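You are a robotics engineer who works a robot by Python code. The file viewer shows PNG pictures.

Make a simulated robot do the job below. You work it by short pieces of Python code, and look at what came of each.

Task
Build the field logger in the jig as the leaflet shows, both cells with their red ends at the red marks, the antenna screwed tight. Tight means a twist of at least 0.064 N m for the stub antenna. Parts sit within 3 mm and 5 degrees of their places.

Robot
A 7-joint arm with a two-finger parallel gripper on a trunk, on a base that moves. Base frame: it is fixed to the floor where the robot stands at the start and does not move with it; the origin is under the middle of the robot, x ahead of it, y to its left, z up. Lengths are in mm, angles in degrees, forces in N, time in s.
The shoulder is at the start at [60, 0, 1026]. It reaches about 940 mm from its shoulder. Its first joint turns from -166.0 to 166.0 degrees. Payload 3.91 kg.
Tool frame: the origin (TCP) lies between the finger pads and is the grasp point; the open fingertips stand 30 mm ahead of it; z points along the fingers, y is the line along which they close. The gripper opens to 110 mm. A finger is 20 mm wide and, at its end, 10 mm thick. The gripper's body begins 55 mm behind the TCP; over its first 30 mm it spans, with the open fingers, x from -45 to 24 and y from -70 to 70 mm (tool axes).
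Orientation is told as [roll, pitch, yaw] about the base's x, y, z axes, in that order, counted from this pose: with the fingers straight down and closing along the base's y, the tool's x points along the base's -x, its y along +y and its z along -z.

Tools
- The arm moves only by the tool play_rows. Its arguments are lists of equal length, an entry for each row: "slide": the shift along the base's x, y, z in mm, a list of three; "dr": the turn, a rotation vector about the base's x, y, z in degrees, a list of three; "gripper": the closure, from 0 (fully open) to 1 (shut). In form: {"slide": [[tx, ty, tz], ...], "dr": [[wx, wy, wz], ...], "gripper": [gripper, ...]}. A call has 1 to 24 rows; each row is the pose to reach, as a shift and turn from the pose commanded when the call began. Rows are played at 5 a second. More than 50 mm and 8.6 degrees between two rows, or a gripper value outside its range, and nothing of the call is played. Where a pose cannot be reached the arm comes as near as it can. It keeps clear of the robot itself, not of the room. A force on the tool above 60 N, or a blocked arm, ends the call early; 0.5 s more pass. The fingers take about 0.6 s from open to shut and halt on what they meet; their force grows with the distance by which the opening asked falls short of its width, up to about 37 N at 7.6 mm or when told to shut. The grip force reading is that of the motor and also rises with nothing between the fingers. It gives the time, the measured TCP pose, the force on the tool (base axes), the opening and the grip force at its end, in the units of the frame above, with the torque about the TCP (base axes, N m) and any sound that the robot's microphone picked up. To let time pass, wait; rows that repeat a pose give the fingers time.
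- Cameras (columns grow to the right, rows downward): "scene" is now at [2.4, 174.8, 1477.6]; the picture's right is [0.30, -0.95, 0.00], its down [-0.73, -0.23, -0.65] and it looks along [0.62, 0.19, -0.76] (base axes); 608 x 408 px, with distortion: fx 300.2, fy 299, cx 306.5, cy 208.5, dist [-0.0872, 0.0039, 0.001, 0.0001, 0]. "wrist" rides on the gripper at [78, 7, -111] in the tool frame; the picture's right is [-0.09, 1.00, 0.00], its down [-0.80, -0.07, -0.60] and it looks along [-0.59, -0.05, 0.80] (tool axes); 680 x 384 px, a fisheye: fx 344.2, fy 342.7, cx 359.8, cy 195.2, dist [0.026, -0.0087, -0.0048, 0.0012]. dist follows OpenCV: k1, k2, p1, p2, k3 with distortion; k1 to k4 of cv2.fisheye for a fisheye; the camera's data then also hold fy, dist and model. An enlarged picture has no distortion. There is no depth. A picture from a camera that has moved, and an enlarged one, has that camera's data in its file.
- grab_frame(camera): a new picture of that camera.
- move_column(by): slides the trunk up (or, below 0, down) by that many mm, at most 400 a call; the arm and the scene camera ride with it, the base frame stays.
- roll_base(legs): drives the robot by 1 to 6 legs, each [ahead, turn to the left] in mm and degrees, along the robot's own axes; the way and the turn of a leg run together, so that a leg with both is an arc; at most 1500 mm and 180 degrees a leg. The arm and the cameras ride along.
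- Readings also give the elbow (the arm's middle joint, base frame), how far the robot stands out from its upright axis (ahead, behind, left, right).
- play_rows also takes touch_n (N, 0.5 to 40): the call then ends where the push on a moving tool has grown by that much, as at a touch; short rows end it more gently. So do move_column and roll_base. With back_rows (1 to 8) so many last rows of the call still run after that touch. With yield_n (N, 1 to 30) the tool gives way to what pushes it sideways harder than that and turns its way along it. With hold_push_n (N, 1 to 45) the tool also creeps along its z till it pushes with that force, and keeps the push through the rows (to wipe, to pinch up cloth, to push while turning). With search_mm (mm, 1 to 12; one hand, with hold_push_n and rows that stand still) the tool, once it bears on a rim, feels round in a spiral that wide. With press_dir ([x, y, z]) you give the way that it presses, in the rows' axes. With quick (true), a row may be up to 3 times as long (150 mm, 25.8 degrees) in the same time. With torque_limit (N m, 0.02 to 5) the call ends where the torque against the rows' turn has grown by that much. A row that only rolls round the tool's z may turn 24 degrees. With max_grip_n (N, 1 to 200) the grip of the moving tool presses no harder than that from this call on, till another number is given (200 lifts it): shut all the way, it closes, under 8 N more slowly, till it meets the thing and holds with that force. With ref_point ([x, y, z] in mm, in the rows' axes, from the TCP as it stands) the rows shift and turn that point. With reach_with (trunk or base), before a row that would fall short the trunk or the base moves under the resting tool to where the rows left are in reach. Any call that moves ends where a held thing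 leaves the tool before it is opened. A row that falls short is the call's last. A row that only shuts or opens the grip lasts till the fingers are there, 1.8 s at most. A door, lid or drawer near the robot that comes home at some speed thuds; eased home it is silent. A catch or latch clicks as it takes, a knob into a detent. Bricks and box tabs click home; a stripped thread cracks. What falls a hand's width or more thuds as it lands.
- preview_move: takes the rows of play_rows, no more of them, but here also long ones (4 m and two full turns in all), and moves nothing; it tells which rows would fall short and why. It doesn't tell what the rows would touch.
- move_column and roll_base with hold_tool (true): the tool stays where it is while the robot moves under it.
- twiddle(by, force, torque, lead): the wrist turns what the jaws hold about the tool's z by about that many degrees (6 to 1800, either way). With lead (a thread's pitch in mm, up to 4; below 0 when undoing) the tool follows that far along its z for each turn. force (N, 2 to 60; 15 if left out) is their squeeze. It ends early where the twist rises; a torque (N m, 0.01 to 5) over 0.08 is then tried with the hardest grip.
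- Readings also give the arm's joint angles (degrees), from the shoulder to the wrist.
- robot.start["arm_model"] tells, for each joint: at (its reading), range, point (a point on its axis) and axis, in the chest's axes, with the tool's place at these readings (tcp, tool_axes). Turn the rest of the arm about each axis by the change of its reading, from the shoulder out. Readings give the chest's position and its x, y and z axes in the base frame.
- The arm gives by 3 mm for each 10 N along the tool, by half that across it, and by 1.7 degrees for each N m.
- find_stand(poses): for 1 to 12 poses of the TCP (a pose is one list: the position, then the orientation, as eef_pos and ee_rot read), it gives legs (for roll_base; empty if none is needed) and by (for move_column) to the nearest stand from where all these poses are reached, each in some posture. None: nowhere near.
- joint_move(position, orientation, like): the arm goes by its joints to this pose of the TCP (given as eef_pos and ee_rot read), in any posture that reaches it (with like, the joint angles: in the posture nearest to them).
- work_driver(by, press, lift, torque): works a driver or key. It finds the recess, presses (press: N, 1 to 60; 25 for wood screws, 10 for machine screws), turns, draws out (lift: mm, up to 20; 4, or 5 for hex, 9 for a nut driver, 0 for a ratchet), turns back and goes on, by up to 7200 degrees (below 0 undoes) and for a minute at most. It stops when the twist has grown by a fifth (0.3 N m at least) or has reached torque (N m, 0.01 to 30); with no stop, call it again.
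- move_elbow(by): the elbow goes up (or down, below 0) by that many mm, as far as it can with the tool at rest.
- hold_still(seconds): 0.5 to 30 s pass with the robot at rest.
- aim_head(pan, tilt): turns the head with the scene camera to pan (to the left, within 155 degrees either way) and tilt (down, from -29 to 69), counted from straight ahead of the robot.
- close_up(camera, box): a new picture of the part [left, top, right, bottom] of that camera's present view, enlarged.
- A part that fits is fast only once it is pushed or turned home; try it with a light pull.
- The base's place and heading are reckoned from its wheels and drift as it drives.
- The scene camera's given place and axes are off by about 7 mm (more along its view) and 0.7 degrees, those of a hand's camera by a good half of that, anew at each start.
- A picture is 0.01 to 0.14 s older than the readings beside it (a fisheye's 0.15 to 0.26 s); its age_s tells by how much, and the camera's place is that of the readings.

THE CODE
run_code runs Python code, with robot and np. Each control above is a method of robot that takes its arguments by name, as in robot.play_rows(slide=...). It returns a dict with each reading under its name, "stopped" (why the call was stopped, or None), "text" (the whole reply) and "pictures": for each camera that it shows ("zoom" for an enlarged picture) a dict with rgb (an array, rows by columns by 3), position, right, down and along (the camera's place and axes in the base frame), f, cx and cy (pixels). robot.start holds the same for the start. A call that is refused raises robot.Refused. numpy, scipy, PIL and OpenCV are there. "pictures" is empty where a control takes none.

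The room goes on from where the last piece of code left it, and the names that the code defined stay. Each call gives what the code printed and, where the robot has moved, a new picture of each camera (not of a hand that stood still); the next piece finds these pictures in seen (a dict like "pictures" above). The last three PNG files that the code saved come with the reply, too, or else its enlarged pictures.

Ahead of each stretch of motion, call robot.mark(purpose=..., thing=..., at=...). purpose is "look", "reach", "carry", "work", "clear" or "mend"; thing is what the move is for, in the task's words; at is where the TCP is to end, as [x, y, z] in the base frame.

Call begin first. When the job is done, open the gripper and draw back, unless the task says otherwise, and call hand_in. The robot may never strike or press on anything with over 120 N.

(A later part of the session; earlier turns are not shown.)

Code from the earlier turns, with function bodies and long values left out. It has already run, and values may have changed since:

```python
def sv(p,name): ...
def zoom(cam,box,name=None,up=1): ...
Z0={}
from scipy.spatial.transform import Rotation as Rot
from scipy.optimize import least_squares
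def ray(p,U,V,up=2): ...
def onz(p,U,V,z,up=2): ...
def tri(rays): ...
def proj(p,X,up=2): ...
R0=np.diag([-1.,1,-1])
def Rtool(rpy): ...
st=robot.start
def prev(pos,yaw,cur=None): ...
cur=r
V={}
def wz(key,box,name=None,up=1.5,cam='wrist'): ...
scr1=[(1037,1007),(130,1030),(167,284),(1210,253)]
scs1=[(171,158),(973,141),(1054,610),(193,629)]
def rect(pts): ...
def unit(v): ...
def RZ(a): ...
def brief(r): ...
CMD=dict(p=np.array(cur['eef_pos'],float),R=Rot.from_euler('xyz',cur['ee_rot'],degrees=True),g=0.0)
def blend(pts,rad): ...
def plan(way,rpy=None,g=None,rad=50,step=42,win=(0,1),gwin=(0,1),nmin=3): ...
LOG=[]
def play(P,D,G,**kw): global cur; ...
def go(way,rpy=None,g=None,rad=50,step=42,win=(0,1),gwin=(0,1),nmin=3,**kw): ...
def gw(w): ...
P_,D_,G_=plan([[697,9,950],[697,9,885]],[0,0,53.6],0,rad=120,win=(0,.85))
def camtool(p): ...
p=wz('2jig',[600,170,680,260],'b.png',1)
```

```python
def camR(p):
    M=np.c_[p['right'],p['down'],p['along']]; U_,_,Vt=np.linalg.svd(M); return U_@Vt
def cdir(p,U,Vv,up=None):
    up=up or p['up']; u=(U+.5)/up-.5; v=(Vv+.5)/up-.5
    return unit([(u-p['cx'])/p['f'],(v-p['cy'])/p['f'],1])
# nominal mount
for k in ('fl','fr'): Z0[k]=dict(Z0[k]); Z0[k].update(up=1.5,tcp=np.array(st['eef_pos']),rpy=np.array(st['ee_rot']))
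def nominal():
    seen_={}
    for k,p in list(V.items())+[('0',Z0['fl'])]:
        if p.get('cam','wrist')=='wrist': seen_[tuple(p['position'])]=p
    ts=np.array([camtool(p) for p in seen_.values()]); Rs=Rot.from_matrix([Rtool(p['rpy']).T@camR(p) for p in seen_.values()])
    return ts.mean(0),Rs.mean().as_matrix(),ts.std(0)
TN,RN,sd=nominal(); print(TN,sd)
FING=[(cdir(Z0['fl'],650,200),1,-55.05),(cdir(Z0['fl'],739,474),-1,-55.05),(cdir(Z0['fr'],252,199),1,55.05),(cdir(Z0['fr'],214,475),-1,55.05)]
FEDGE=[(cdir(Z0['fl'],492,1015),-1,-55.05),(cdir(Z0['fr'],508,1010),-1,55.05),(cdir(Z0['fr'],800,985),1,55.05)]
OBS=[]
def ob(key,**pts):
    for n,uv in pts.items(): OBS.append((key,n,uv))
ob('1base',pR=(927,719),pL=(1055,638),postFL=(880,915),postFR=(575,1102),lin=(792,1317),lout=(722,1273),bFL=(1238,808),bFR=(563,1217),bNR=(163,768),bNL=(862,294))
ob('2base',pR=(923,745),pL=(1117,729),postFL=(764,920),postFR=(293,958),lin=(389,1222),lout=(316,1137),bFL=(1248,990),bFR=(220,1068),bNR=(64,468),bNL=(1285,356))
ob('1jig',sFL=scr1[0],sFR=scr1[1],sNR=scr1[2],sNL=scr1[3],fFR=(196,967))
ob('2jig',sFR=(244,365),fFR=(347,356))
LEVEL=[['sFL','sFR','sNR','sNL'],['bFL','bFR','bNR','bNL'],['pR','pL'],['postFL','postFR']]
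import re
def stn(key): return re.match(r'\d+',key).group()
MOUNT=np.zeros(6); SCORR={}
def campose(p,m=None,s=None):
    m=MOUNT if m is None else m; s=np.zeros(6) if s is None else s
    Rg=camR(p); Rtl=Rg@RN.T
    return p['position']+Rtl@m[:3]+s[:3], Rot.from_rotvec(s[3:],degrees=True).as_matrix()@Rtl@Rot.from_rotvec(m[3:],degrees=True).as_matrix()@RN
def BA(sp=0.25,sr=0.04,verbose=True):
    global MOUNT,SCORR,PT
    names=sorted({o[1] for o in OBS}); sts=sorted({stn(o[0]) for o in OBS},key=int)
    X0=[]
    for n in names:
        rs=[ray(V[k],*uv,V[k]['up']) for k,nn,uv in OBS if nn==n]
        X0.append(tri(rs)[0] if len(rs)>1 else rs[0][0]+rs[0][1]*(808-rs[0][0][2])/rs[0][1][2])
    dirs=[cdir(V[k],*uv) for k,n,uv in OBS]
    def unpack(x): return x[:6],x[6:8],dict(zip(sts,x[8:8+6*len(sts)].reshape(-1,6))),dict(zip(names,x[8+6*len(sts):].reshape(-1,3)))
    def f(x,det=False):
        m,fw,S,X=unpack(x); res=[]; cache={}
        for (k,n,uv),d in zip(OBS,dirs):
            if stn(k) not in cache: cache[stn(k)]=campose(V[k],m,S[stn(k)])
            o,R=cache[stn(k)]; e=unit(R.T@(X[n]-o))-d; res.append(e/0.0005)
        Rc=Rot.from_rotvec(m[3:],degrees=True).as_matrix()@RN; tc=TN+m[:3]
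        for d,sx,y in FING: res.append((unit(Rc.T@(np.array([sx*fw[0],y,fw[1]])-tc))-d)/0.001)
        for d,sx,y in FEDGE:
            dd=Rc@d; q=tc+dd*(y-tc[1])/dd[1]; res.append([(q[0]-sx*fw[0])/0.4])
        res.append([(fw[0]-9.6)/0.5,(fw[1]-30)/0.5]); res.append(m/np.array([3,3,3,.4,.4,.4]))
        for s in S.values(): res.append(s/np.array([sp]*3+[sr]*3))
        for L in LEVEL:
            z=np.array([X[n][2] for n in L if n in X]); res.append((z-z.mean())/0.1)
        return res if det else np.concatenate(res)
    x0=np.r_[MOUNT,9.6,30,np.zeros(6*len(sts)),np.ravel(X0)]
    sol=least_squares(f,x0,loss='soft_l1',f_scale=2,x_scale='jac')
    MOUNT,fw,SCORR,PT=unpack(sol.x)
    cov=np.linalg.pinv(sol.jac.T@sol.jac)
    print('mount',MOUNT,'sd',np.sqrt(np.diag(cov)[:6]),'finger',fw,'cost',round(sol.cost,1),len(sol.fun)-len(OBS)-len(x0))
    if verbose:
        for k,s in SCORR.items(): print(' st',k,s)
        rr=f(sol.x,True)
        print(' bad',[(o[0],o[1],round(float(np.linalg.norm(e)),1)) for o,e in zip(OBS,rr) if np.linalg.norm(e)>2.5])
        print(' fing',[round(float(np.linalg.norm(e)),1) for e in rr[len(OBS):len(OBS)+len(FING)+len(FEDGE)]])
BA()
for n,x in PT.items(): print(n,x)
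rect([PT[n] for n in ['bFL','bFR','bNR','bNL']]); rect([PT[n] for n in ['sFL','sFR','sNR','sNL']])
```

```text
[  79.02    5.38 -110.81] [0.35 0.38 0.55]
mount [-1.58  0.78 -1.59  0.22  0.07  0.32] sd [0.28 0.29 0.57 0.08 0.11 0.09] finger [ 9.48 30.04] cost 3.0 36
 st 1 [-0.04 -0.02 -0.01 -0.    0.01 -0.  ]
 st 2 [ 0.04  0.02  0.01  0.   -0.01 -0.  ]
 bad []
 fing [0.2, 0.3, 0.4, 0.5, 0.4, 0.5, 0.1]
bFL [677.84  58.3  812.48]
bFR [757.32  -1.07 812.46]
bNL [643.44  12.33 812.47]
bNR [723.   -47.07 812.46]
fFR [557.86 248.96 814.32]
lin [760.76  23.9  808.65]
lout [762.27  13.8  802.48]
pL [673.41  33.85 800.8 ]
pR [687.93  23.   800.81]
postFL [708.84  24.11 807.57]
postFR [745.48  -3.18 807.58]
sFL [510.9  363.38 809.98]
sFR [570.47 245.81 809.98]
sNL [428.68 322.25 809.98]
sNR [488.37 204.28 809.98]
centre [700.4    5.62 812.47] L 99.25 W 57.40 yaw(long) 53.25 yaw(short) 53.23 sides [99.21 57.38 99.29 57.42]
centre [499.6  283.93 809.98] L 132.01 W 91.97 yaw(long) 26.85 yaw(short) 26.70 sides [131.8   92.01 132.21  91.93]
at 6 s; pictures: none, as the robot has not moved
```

```python
def cr(key,U,Vv):
    p=V[key]; o,R=campose(p,MOUNT,SCORR.get(stn(key))); return o,R@cdir(p,U,Vv)
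def cz(key,U,Vv,z):
    o,d=cr(key,U,Vv); return o+d*(z-o[2])/d[2]
def cvert(key,U,Vv,X):
    o,d=cr(key,U,Vv); t=((X[:2]-o[:2])@d[:2])/(d[:2]@d[:2]); return o+t*d
def cproj(key,X):
    p=V[key]; o,R=campose(p,MOUNT,SCORR.get(stn(key))); q=(np.atleast_2d(X)-o)@R
    return np.c_[(p['f']*q[:,0]/q[:,2]+p['cx']+.5)*p['up']-.5,(p['f']*q[:,1]/q[:,2]+p['cy']+.5)*p['up']-.5]
class Fr:  # local frame: u to the right, v to the far side, w up
    def __init__(s,c,yaw): s.c=np.array(c,float); s.yaw=yaw; a=np.radians(yaw); s.M=np.array([[np.sin(a),np.cos(a),0],[-np.cos(a),np.sin(a),0],[0,0,1]])
    def loc(s,X): return (np.array(X)-s.c)@s.M
    def w(s,*x): return s.c+s.M@np.array(x,float).ravel()
print(cvert('2base',106,419,PT['bNR']),cvert('2base',1247,314,PT['bNL']),cvert('1base',1277,768,PT['bFL']),cvert('1base',912,268,PT['bNL']))
B0=Fr([700.4,5.62,798.5],53.24)
for n in ['pL','pR','postFL','postFR']: print(n,B0.loc(PT[n]))
for n,a,b in [('pegL',(596,596),(725,516)),('pegR',(281,802),(186,563)),('ribN1',(816,520),(1026,540)),('ribN2',(685,602),(815,558)),('ribF1',(1014,781),(1027,864)),('ribF2',(887,855),(835,880)),('cN_L',(801,382),(1142,411)),('cN_R',(669,471),(917,431)),('cF_L',(1140,832),(1128,969)),('cF_R',(1011,910),(937,985))]:
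    X,e=tri([cr('1base',*a),cr('2base',*b)]); print(n,B0.loc(X),e)
print('inner rim',[B0.loc(cz('2base',*a,812.47)) for a in [(1222,963),(245,1040),(103,495),(1250,394)]])
print('post tops',B0.loc(cz('2base',728,497,807.57)),B0.loc(cz('2base',194,547,807.57)))
print('jig frame bottom',cvert('2jig',319,337,PT['fFR']),'plate', tri([cr('1jig',66,1087),cr('2jig',163,376)]), cvert('2jig',122,338,tri([cr('1jig',66,1087),cr('2jig',163,376)])[0]))
rect([cz('1jig',*a,808.6) for a in [(955,888),(247,907),(280,432),(1050,409)]])
rect([cz('1jig',*a,814.4) for a in [(1006,946),(196,967),(233,373),(1134,347)]])
rect([cz('1jig',*a,814.4) for a in [(975,912),(232,931),(269,415),(1086,393)]])
```

```text
[722.99 -46.93 797.71] [643.79  12.34 797.76] [677.84  58.31 798.19] [643.48  12.38 798.87]
pL [-38.52   6.47   2.3 ]
pR [-20.39   6.46   2.31]
postFL [-4.3  19.86  9.07]
postFR [41.38 19.92  9.08]
pegL [ -4.09 -19.84  13.31] [0.0, 0.0]
pegR [ 41.56 -20.01  13.67] [0.04, 0.04]
ribN1 [-29.15 -14.91  11.64] [0.18, 0.18]
ribN2 [-11.28 -15.14  12.02] [0.12, 0.12]
ribF1 [-28.99  15.22  11.46] [0.2, 0.2]
ribF2 [-11.26  14.97  11.73] [0.0, 0.0]
cN_L [-38.4  -25.49  14.06] [0.01, 0.01]
cN_R [-20.24 -25.45  13.93] [0.03, 0.03]
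cF_L [-38.28  25.74  13.54] [0.03, 0.03]
cF_R [-20.23  25.7   13.83] [0.01, 0.01]
inner rim [array([-47.03,  25.6 ,  13.97]), array([46.51, 25.8 , 13.97]), array([ 46.98, -26.29,  13.97]), array([-47.02, -26.02,  13.97])]
post tops [ -4.35 -20.09   9.07] [ 41.79 -19.91   9.07]
jig frame bottom [558.11 249.04 808.73] plate (array([581.91, 241.64, 808.23]), [0.04, 0.04]) [581.73 241.6  797.4 ]
centre [499.69 284.35 808.6 ] L 100.65 W 58.83 yaw(long) 26.89 yaw(short) 27.06 sides [100.81  58.83 100.5   58.84]
centre [499.54 283.92 814.4 ] L 115.00 W 72.67 yaw(long) 26.84 yaw(short) 26.90 sides [115.14  72.71 114.87  72.64]
centre [499.65 283.83 814.4 ] L 104.95 W 63.10 yaw(long) 26.78 yaw(short) 26.58 sides [104.92  63.18 104.99  63.02]
at 6 s; pictures: none, as the robot has not moved
```

```python
def tcpcam(p):
    Rtl=camR(p)@RN.T; return p['position']-Rtl@TN, Rot.from_matrix(Rtl@R0)
def sync(show=True):
    p=robot.grab_frame(camera='wrist')['pictures']['wrist']
    t,R=tcpcam(p); CMD['p']=t; CMD['R']=R
    if show: print('    tcp(cam)',t,R.as_euler('xyz',degrees=True),'read-cam',np.array(cur['eef_pos'])-t)
sync()
robot.mark(purpose='reach',thing='orange base shell',at=[700.4,5.6,835.1])
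go([[700.4,5.6,860],[700.4,5.6,835.1]],[0,0,53.24],step=20,win=(0,.6)); sync()
```

```text
tcp(cam) [696.63   7.39 886.23] [ 0.03  0.04 53.5 ] read-cam [ 0.47 -0.09  0.57]
t 7.2 pos [701.3, 7.7, 841.8] rot [1.1, -0.3, 53.6] F [1.0, -0.9, 15.6] T [0.56, 0.67, 0.03] open 110.0 gf 0.1 stopped None
    joint angles: [15.5, 47.8, -30.5, 93.2, 31.1, 48.7, -82.0]
    joints allow a turn about the tool's z of: [280.0, -160.0]
    cmd [700.4   5.6 835.1] [ 0.    0.   53.24]
    tcp(cam) [700.86   6.78 842.04] [ 1.1  -0.17 53.54] read-cam [ 0.44  0.92 -0.24]
at 7 s; pictures: scene, wrist
```

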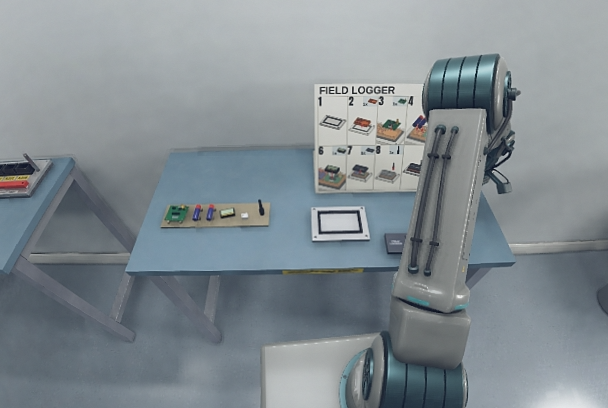

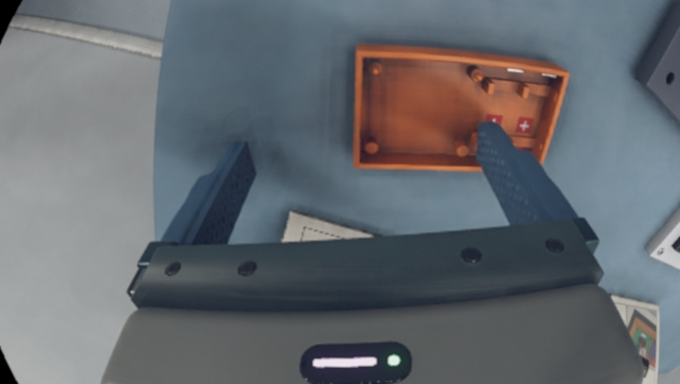

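```python
p=wz('3base',[345,30,580,185],'a.png',2)
print(LOG[-1]['text'])
```

```text
time_s: 7.2
eef_pos: [701.3, 7.7, 841.8]
ee_rot: [1.1, -0.3, 53.6]
contact_force: [1.0, -0.9, 15.6]
wrist_torque: [0.56, 0.67, 0.03]
opening: 110.0
grasp_force: 0.1
joint angles: [15.5, 47.8, -30.5, 93.2, 31.1, 48.7, -82.0]
elbow: [449.5, 118.0, 1258.9]
joints allow a turn about the tool's z of: [280.0, -160.0]
trunk travel left (down, up): [-471.0, 139.0]
robot x, y, heading: [99.0, 29.7, 30.7]
stands out: [564.0, 254.0, 258.0, 395.0]
chest position: [97.3, 29.1, 1027.1]
chest axes: [[0.8598, 0.5107, 0.0008], [-0.5107, 0.8598, -0.0003], [-0.0008, -0.0001, 1.0]]
head pan, tilt: [-4.9, 51.9]
at 7 s; pictures: a.png
```

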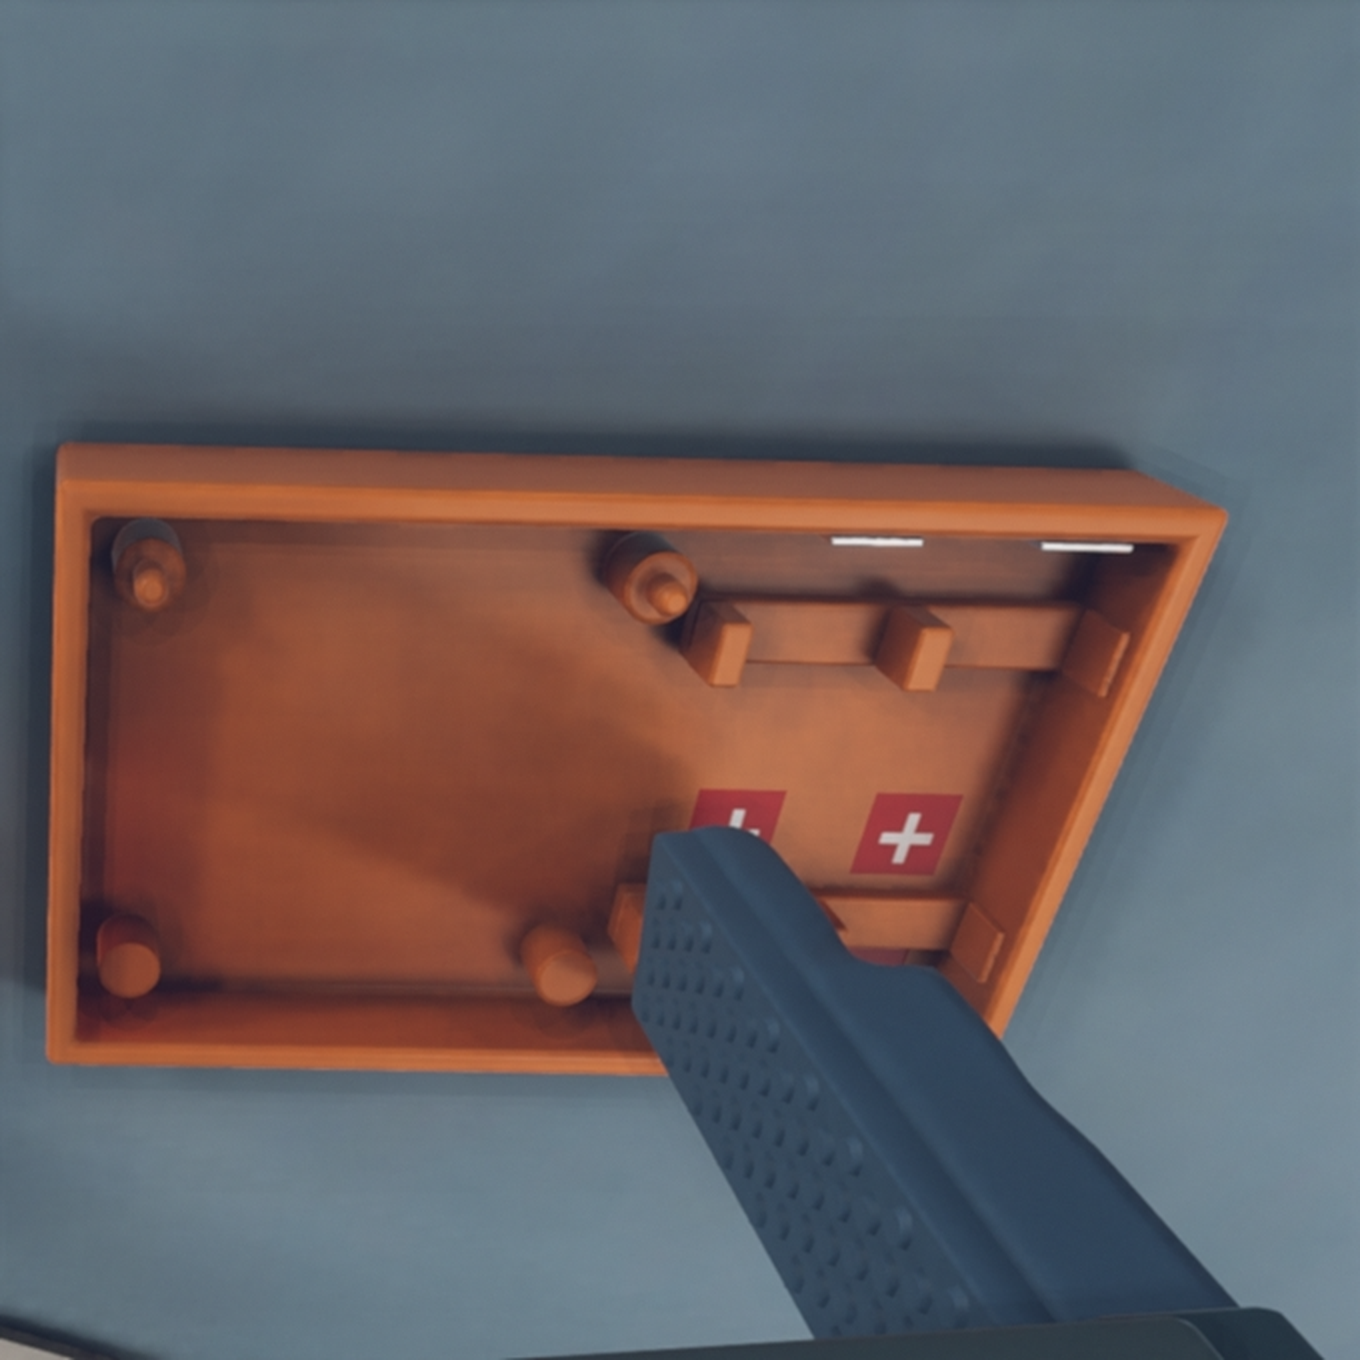

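```python
def fit2d(loc,wpts):
    loc=np.array(loc)[:,:2]; w=np.array(wpts)[:,:2]
    def f(x):
        F=Fr([x[0],x[1],0],x[2]); return (np.array([F.w(a,b,0)[:2] for a,b in loc])-w).ravel()
    s=least_squares(f,[*w.mean(0),30]); print('fit',s.x,'res',s.fun.reshape(-1,2).round(2).tolist()); return s.x
pts=[cz('3base',46,1064,812.47),cz('3base',55,482,812.47),cz('3base',1230,513,812.47),cz('3base',906,837,800.8),cz('3base',569,980,807.57),cz('3base',129,970,807.57)]
x=fit2d([B0.loc(PT[n]) for n in ['bFR','bNR','bNL','pL','postFL','postFR']],pts)
B1=Fr([x[0],x[1],798.5],x[2])
print(np.linalg.norm(B1.c-B0.c))
lid=[(509.3,151.56),(552.57,60.31),(499.81,35.64),(456.73,127.19)]
print([B1.loc([a+8,b+10,812]) for a,b in lid])
```

```text
fit [655.29  26.13  46.55] res [[-0.23, 0.47], [-0.53, 0.49], [0.2, -0.23], [0.51, -0.32], [0.18, -0.58], [-0.12, 0.16]]
49.54936005462074
[array([-193.32,    3.41,   13.5 ]), array([-99.15, -33.07,  13.5 ]), array([-120.48,  -87.27,   13.5 ]), array([-214.72,  -50.44,   13.5 ])]
at 7 s; pictures: none, as the robot has not moved
```

```python
CMD['p']=np.array([700.4,5.6,835.1]); CMD['R']=Rot.from_euler('xyz',[0,0,53.24],degrees=True)
robot.mark(purpose='mend',thing='orange base shell',at=[655.3,26.1,852])
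go([[700.4,5.6,868],[655.3,26.1,868],[655.3,26.1,852]],[0,0,46.55],rad=14,step=20,win=(.25,.85)); sync()
p=wz('4base',[240,60,480,210],'a.png',2)
```

```text
t 9.0 pos [656.6, 27.1, 854.4] rot [-0.2, -0.2, 46.8] F [0.2, -0.4, 0.5] T [0.01, -0.01, -0.04] open 110.1 gf 0.0 stopped None
    joint angles: [9.3, 41.5, -33.4, 104.8, 32.5, 43.0, -76.5]
    joints allow a turn about the tool's z of: [270.0, -170.0]
    cmd [655.3  26.1 852. ] [ 0.    0.   46.55]
    tcp(cam) [656.7   28.17 852.79] [-0.31 -0.34 46.68] read-cam [-0.1  -1.07  1.61]
at 9 s; pictures: scene, wrist, a.png
```

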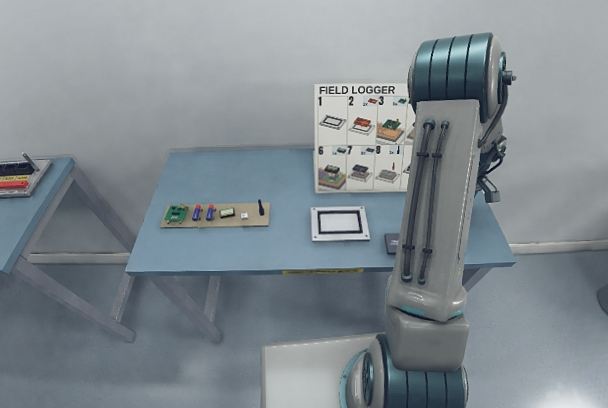

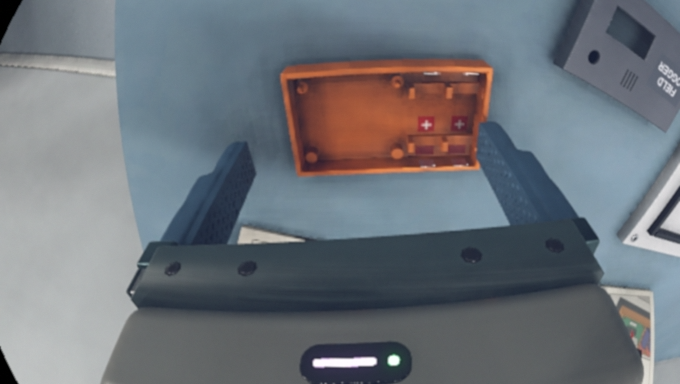

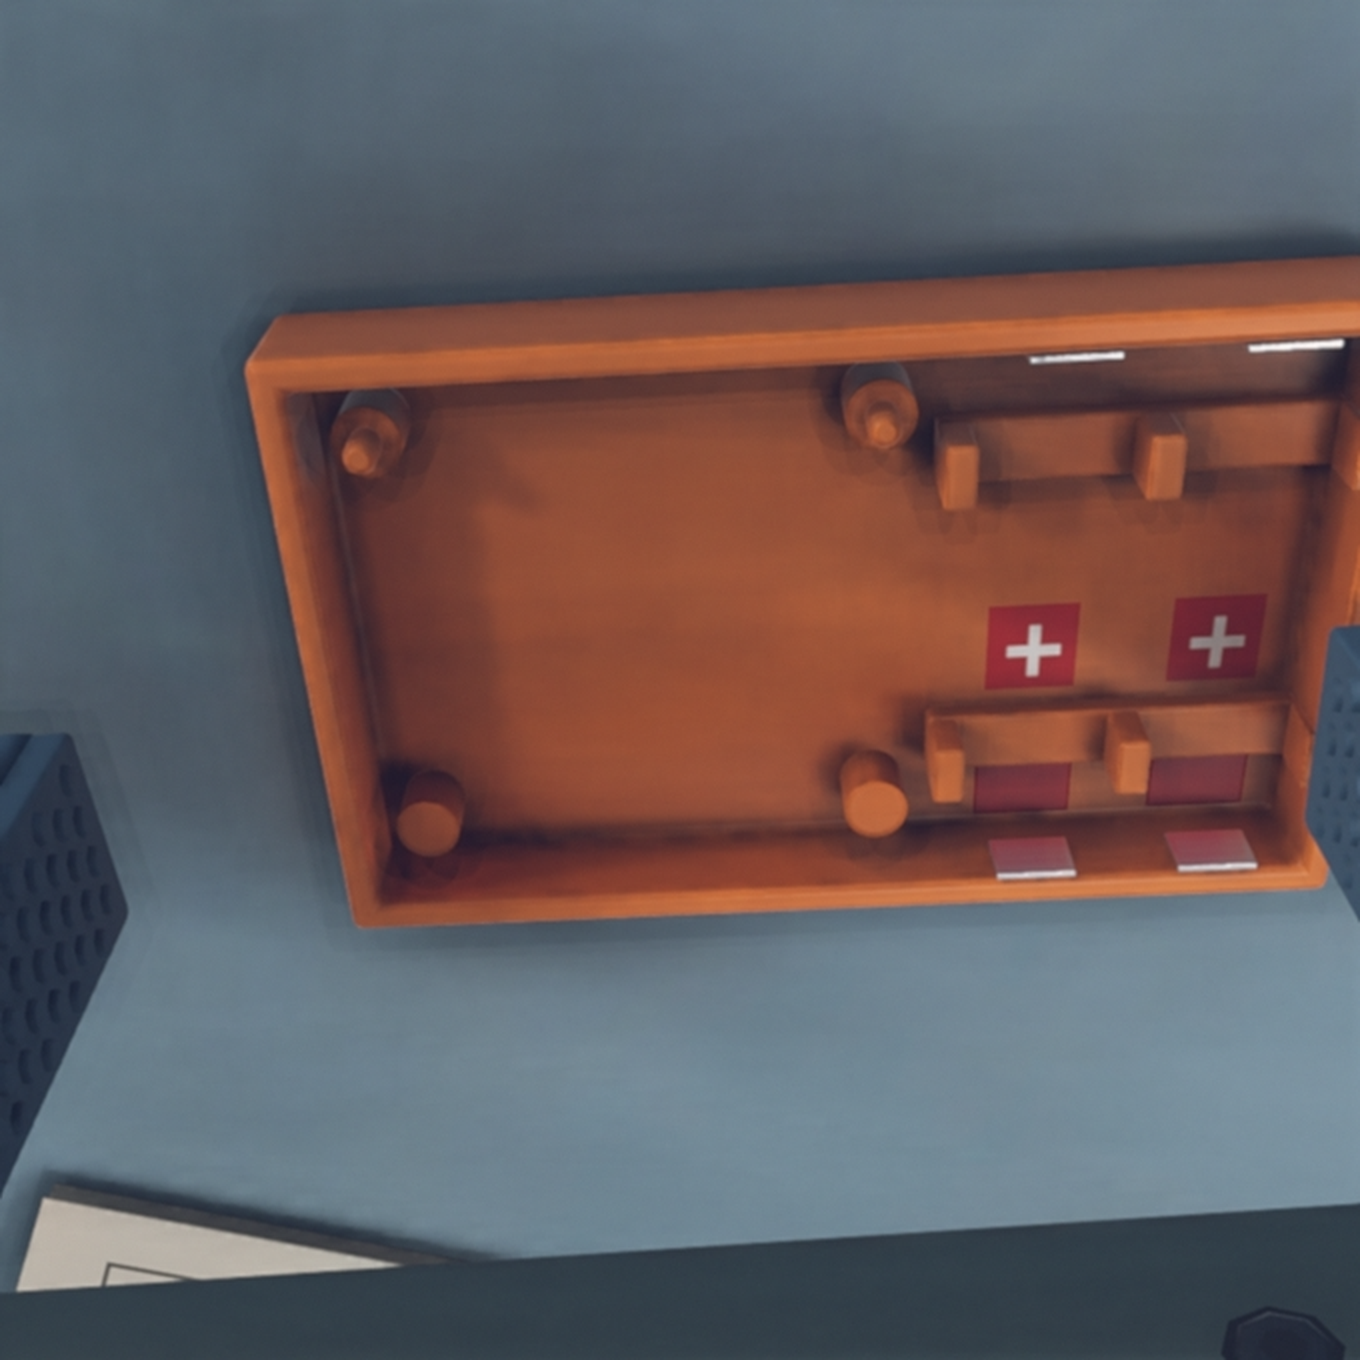

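```python
BM={n:B0.loc(PT[n]) for n in ['bFL','bFR','bNR','bNL','pL','pR','postFL','postFR']}
def pnp(key,model,uvs,x0,tilt=False,z=None):
    names=list(uvs); rs=[cr(key,*uvs[n]) for n in names]
    def pose(x):
        F=Fr([x[0],x[1],x[2] if z is None else z],x[3])
        if tilt: F.M=Rot.from_rotvec([x[4],x[5],0],degrees=True).as_matrix()@F.M
        return F
    def f(x):
        F=pose(x); out=[]
        for n,(o,d) in zip(names,rs):
            X=F.w(*model[n])-o; out.append(X-d*(X@d))
        return np.ravel(out)
    s=least_squares(f,list(x0)+([0,0] if tilt else [])); print('pnp',key,s.x,'res',np.linalg.norm(s.fun.reshape(-1,3),axis=1)); return pose(s.x)
uv4=dict(bFR=(357,929),bNR=(243,368),bFL=(1325,889),pL=(1217,641),pR=(1034,650),postFL=(876,808),postFR=(429,828))
uv3=dict(bFR=(46,1064),bNR=(55,482),bNL=(1230,513),pL=(906,837),postFL=(569,980),postFR=(129,970))
for t in (False,True):
    pnp('3base',BM,uv3,[655,26,798,46],t); F=pnp('4base',BM,uv4,[655,26,798,46],t)
for i in range(3):
    r_=robot.grab_frame(camera='wrist'); print(r_['pictures']['wrist']['position'],r_.get('eef_pos'))
print(camtool(V['3base']),camtool(V['4base']))
```

```text
pnp 3base [655.21  25.52 799.65  46.57] res [0.39 0.43 0.32 0.27 0.41 0.18]
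pnp 4base [643.22  33.08 797.33  44.58] res [0.1  0.24 0.14 0.08 0.14 0.08 0.13]
pnp 3base [655.28  25.84 799.14  46.92   0.84   0.74] res [0.24 0.08 0.29 0.23 0.44 0.03]
pnp 4base [642.96  32.92 797.88  44.36  -1.05   0.79] res [0.03 0.03 0.04 0.05 0.03 0.05 0.02]
[597.7 -25.7 963.1] None
[597.7 -25.7 963.1] None
[597.7 -25.7 963.1] None
[  79.76    5.28 -111.24] [  78.43    6.41 -109.  ]
at 9 s; pictures: none, as the robot has not moved
```

```python
p=wz('4base2',[270,40,505,195],'a.png',2)
print(cproj('4base2',[F.w(*BM[n]) for n in BM]), list(BM))
```

```text
[[1151.54 1002.82]
 [ 185.86 1042.93]
 [  72.81  483.87]
 [1271.48  419.65]
 [1044.05  756.23]
 [ 860.93  764.77]
 [ 703.18  922.51]
 [ 258.04  942.54]] ['bFL', 'bFR', 'bNR', 'bNL', 'pL', 'pR', 'postFL', 'postFR']
at 9 s; pictures: a.png
```

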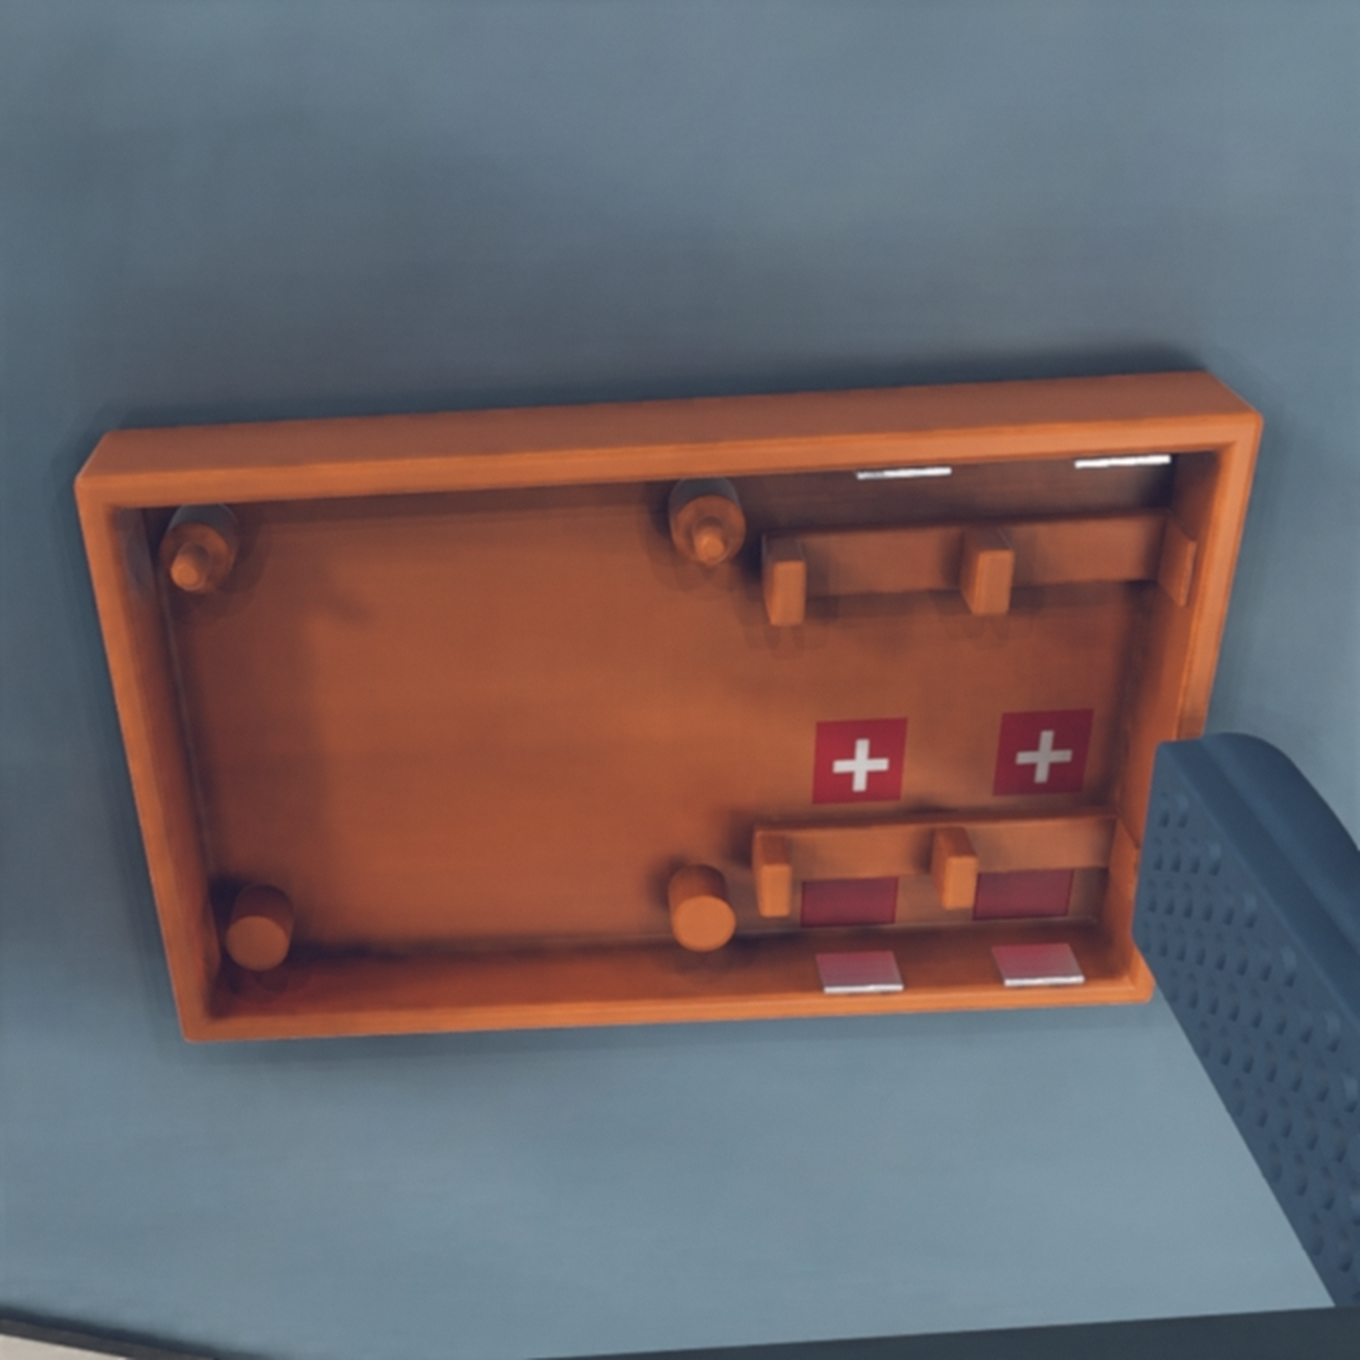

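```python
robot.mark(purpose='reach',thing='orange base shell',at=[643.2,33.1,834.2])
go([[643.2,33.1,850],[643.2,33.1,834.2]],[0,0,44.5],rad=6,step=8,win=(0,.45),touch_n=5); sync()
```

```text
t 10.8 pos [642.9, 32.8, 832.5] rot [-0.1, 0.3, 44.5] F [0.3, 0.5, 0.6] T [-0.04, 0.02, -0.01] open 110.1 gf 0.0 stopped None
    joint angles: [9.0, 42.4, -32.4, 107.6, 33.9, 40.0, -75.2]
    joints allow a turn about the tool's z of: [270.0, -170.0]
    cmd [643.2  33.1 834.2] [ 0.   0.  44.5]
    tcp(cam) [643.23  32.02 832.83] [ 0.    0.26 44.43] read-cam [-0.33  0.78 -0.33]
at 11 s; pictures: scene, wrist
```

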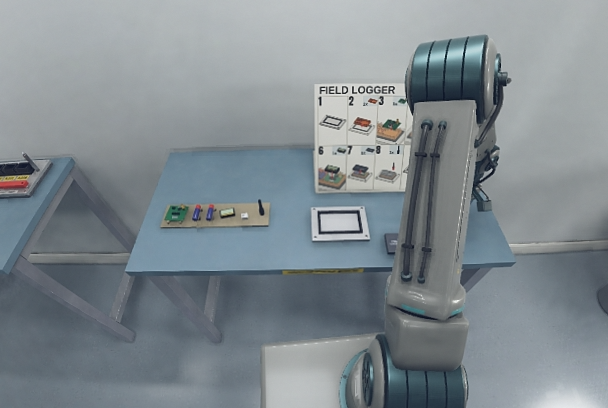

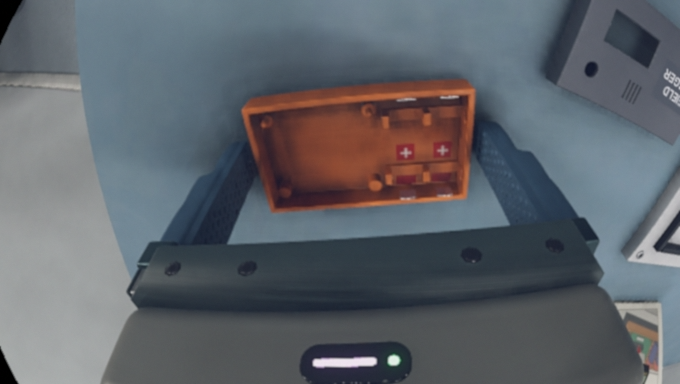

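```python
p=wz('5base',[238,70,482,220],'a.png',2)
```

```text
at 11 s; pictures: a.png
```

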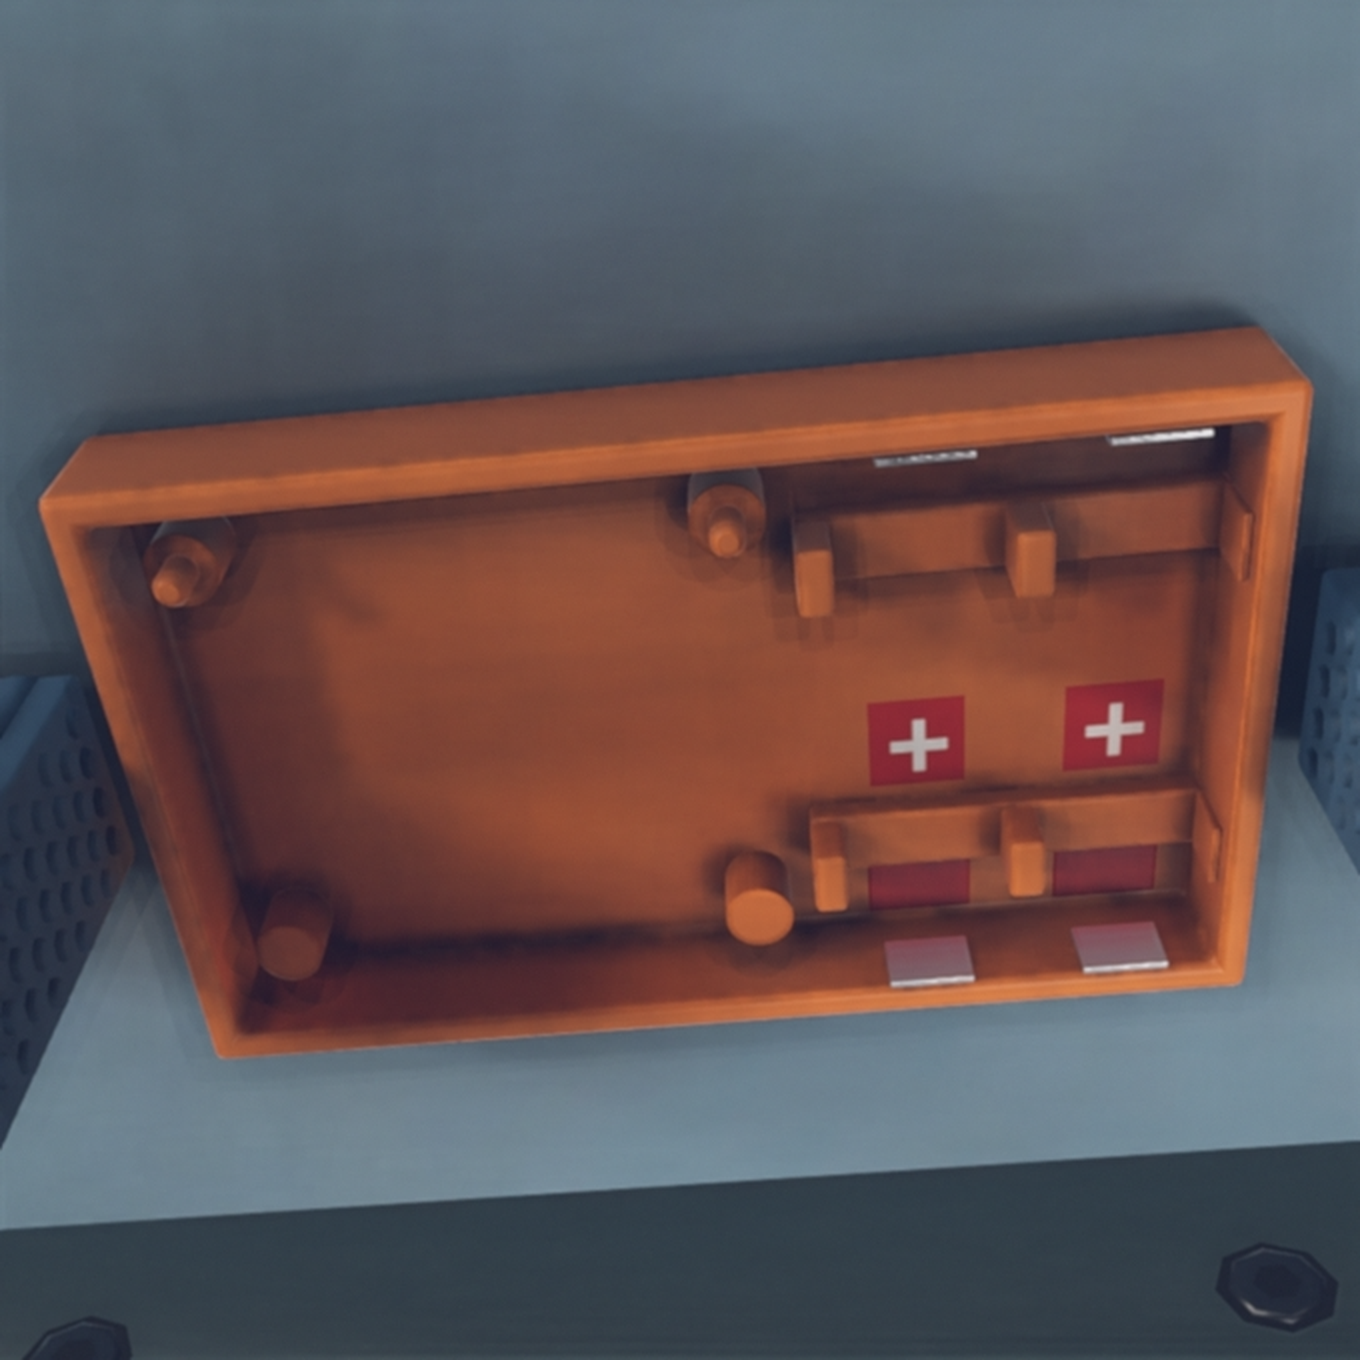

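```python
uv5=dict(bFR=(220,1059),bNR=(37,502),bNL=(1314,382),bFL=(1242,985),pL=(1114,729),pR=(919,745),postFL=(760,916),postFR=(290,952))
F=pnp('5base',BM,uv5,[643,33,798,44]); F2=pnp('5base',BM,uv5,[643,33,798,44],True)
t,R=tcpcam(V['5base']); print('tcp in part',F.loc(t),F2.loc(t), 'bottom',F.loc(cvert('5base',88,438,F.w(*BM['bNR']))),F.loc(cvert('5base',1262,326,F.w(*BM['bNL']))))
```

```text
pnp 5base [643.    31.6  797.62  44.56] res [0.09 0.15 0.02 0.14 0.08 0.1  0.09 0.07]
pnp 5base [642.96  31.55 797.7   44.6   -0.11   0.23] res [0.03 0.04 0.07 0.14 0.07 0.1  0.11 0.06]
tcp in part [-0.14  0.46 35.21] [-0.19  0.38 35.13] bottom [ 49.63 -28.68  -0.27] [-49.53 -28.61  -0.57]
at 11 s; pictures: none, as the robot has not moved
```

```python
play([[0,0,2.5],[0,0,2.5],[0,0,2.5]],np.zeros((3,3)),[0.02,0.04,1],max_grip_n=20); sync()
p=wz('6base',[238,70,482,220],'a.png',2)
```

```text
t 11.8 pos [642.4, 33.7, 834.6] rot [-0.1, 0.3, 44.5] F [-0.2, -0.3, 0.8] T [0.01, 0.0, -0.02] open 99.1 gf 12.3 stopped None
    mean force: [-0.24, -0.34, -0.04]
    joint angles: [8.9, 42.2, -32.6, 107.6, 33.8, 40.2, -75.0]
    joints allow a turn about the tool's z of: [270.0, -170.0]
    cmd [643.23  32.02 835.33] [ 0.    0.26 44.43]
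    tcp(cam) [641.53  33.59 834.62] [-0.07  0.2  44.41] read-cam [ 0.87  0.11 -0.02]
at 12 s; pictures: scene, wrist, a.png
```

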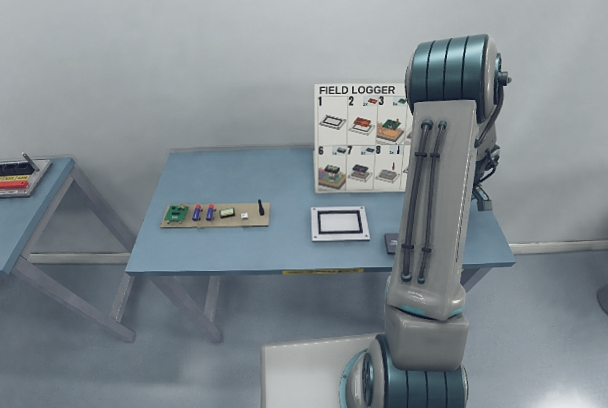

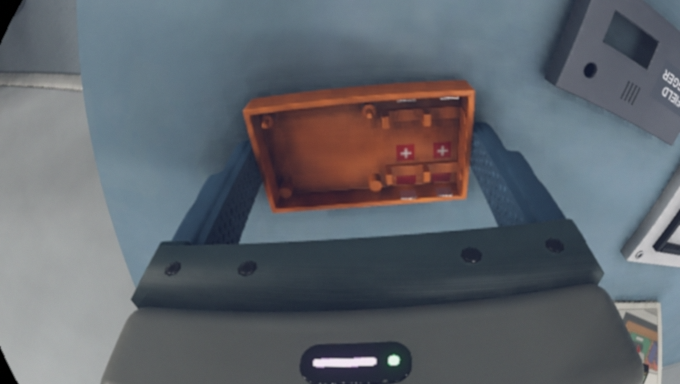

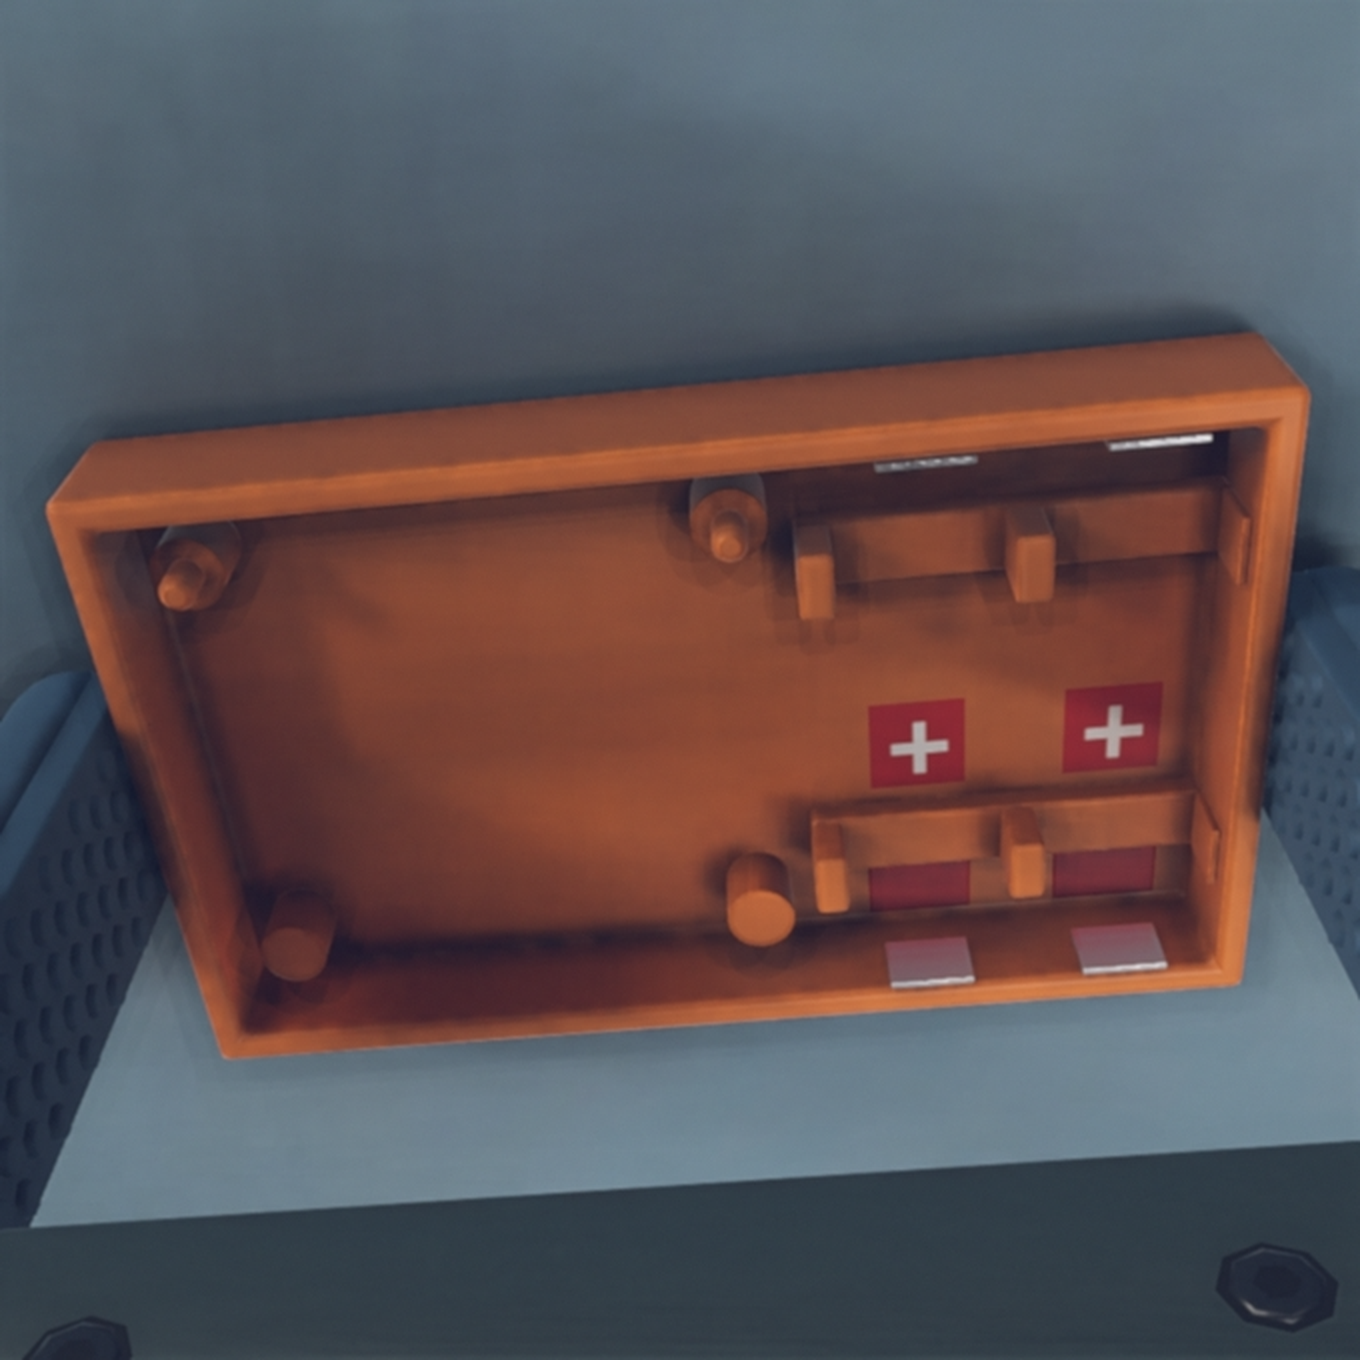

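```python
uv6=dict(bFR=(224,1060),bNR=(44,507),bNL=(1311,388),bFL=(1241,985),pL=(1113,731),pR=(919,747),postFL=(761,917),postFR=(294,953))
F=pnp('6base',BM,uv6,[643,33,798,44]); print('tcp in part',F.loc(tcpcam(V['6base'])[0]))
J=Fr([499.6,283.9,808.5],26.85)
robot.mark(purpose='carry',thing='orange base shell',at=[499.6,283.9,845.3])
c=CMD['p']
go([[c[0],c[1],895],[499.6,283.9,895],[499.6,283.9,861]],[0,0,26.85],rad=35,step=36,win=(.15,.85)); sync()
```

```text
pnp 6base [641.77  33.69 798.67  44.61] res [0.02 0.09 0.06 0.12 0.07 0.08 0.08 0.08]
tcp in part [-0.1  -0.24 35.96]
t 14.7 pos [500.4, 281.9, 861.1] rot [0.3, -0.1, 27.1] F [0.2, 0.8, -0.1] T [0.03, 0.0, 0.0] open 98.9 gf 18.2 stopped None
    joint angles: [-34.1, 32.6, -39.3, 122.7, 35.8, 36.3, -27.0]
    joints allow a turn about the tool's z of: [230.0, -240.0]
    cmd [499.6 283.9 861. ] [ 0.    0.   26.85]
    tcp(cam) [501.68 282.02 861.2 ] [ 0.24  0.05 27.13] read-cam [-1.28 -0.12 -0.1 ]
at 15 s; pictures: scene, wrist
```

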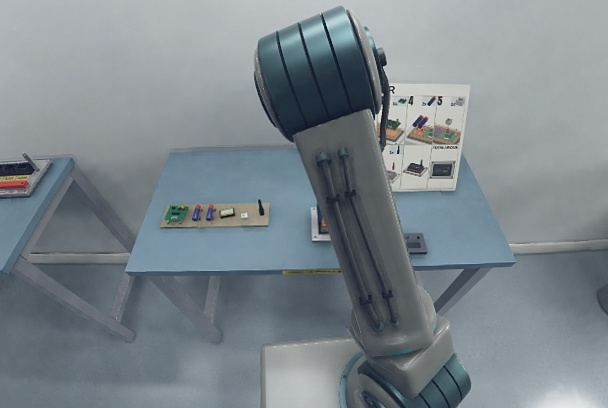

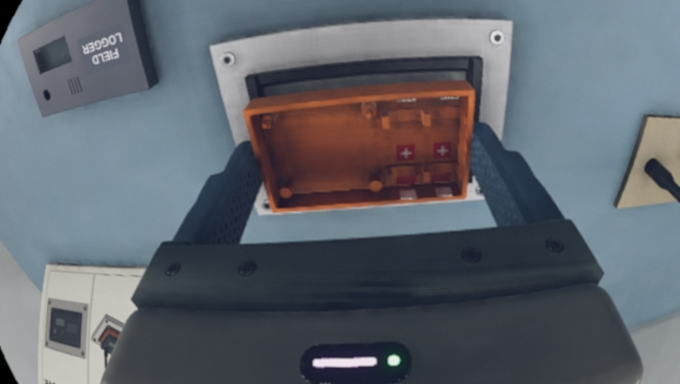

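```python
wz('7a',[205,10,520,225],'a.png',2)
wz('7l',[205,35,285,115],'b.png',1)
wz('7r',[440,10,520,90],'c.png',1)
```

```text
at 15 s; pictures: a.png, b.png, c.png
```

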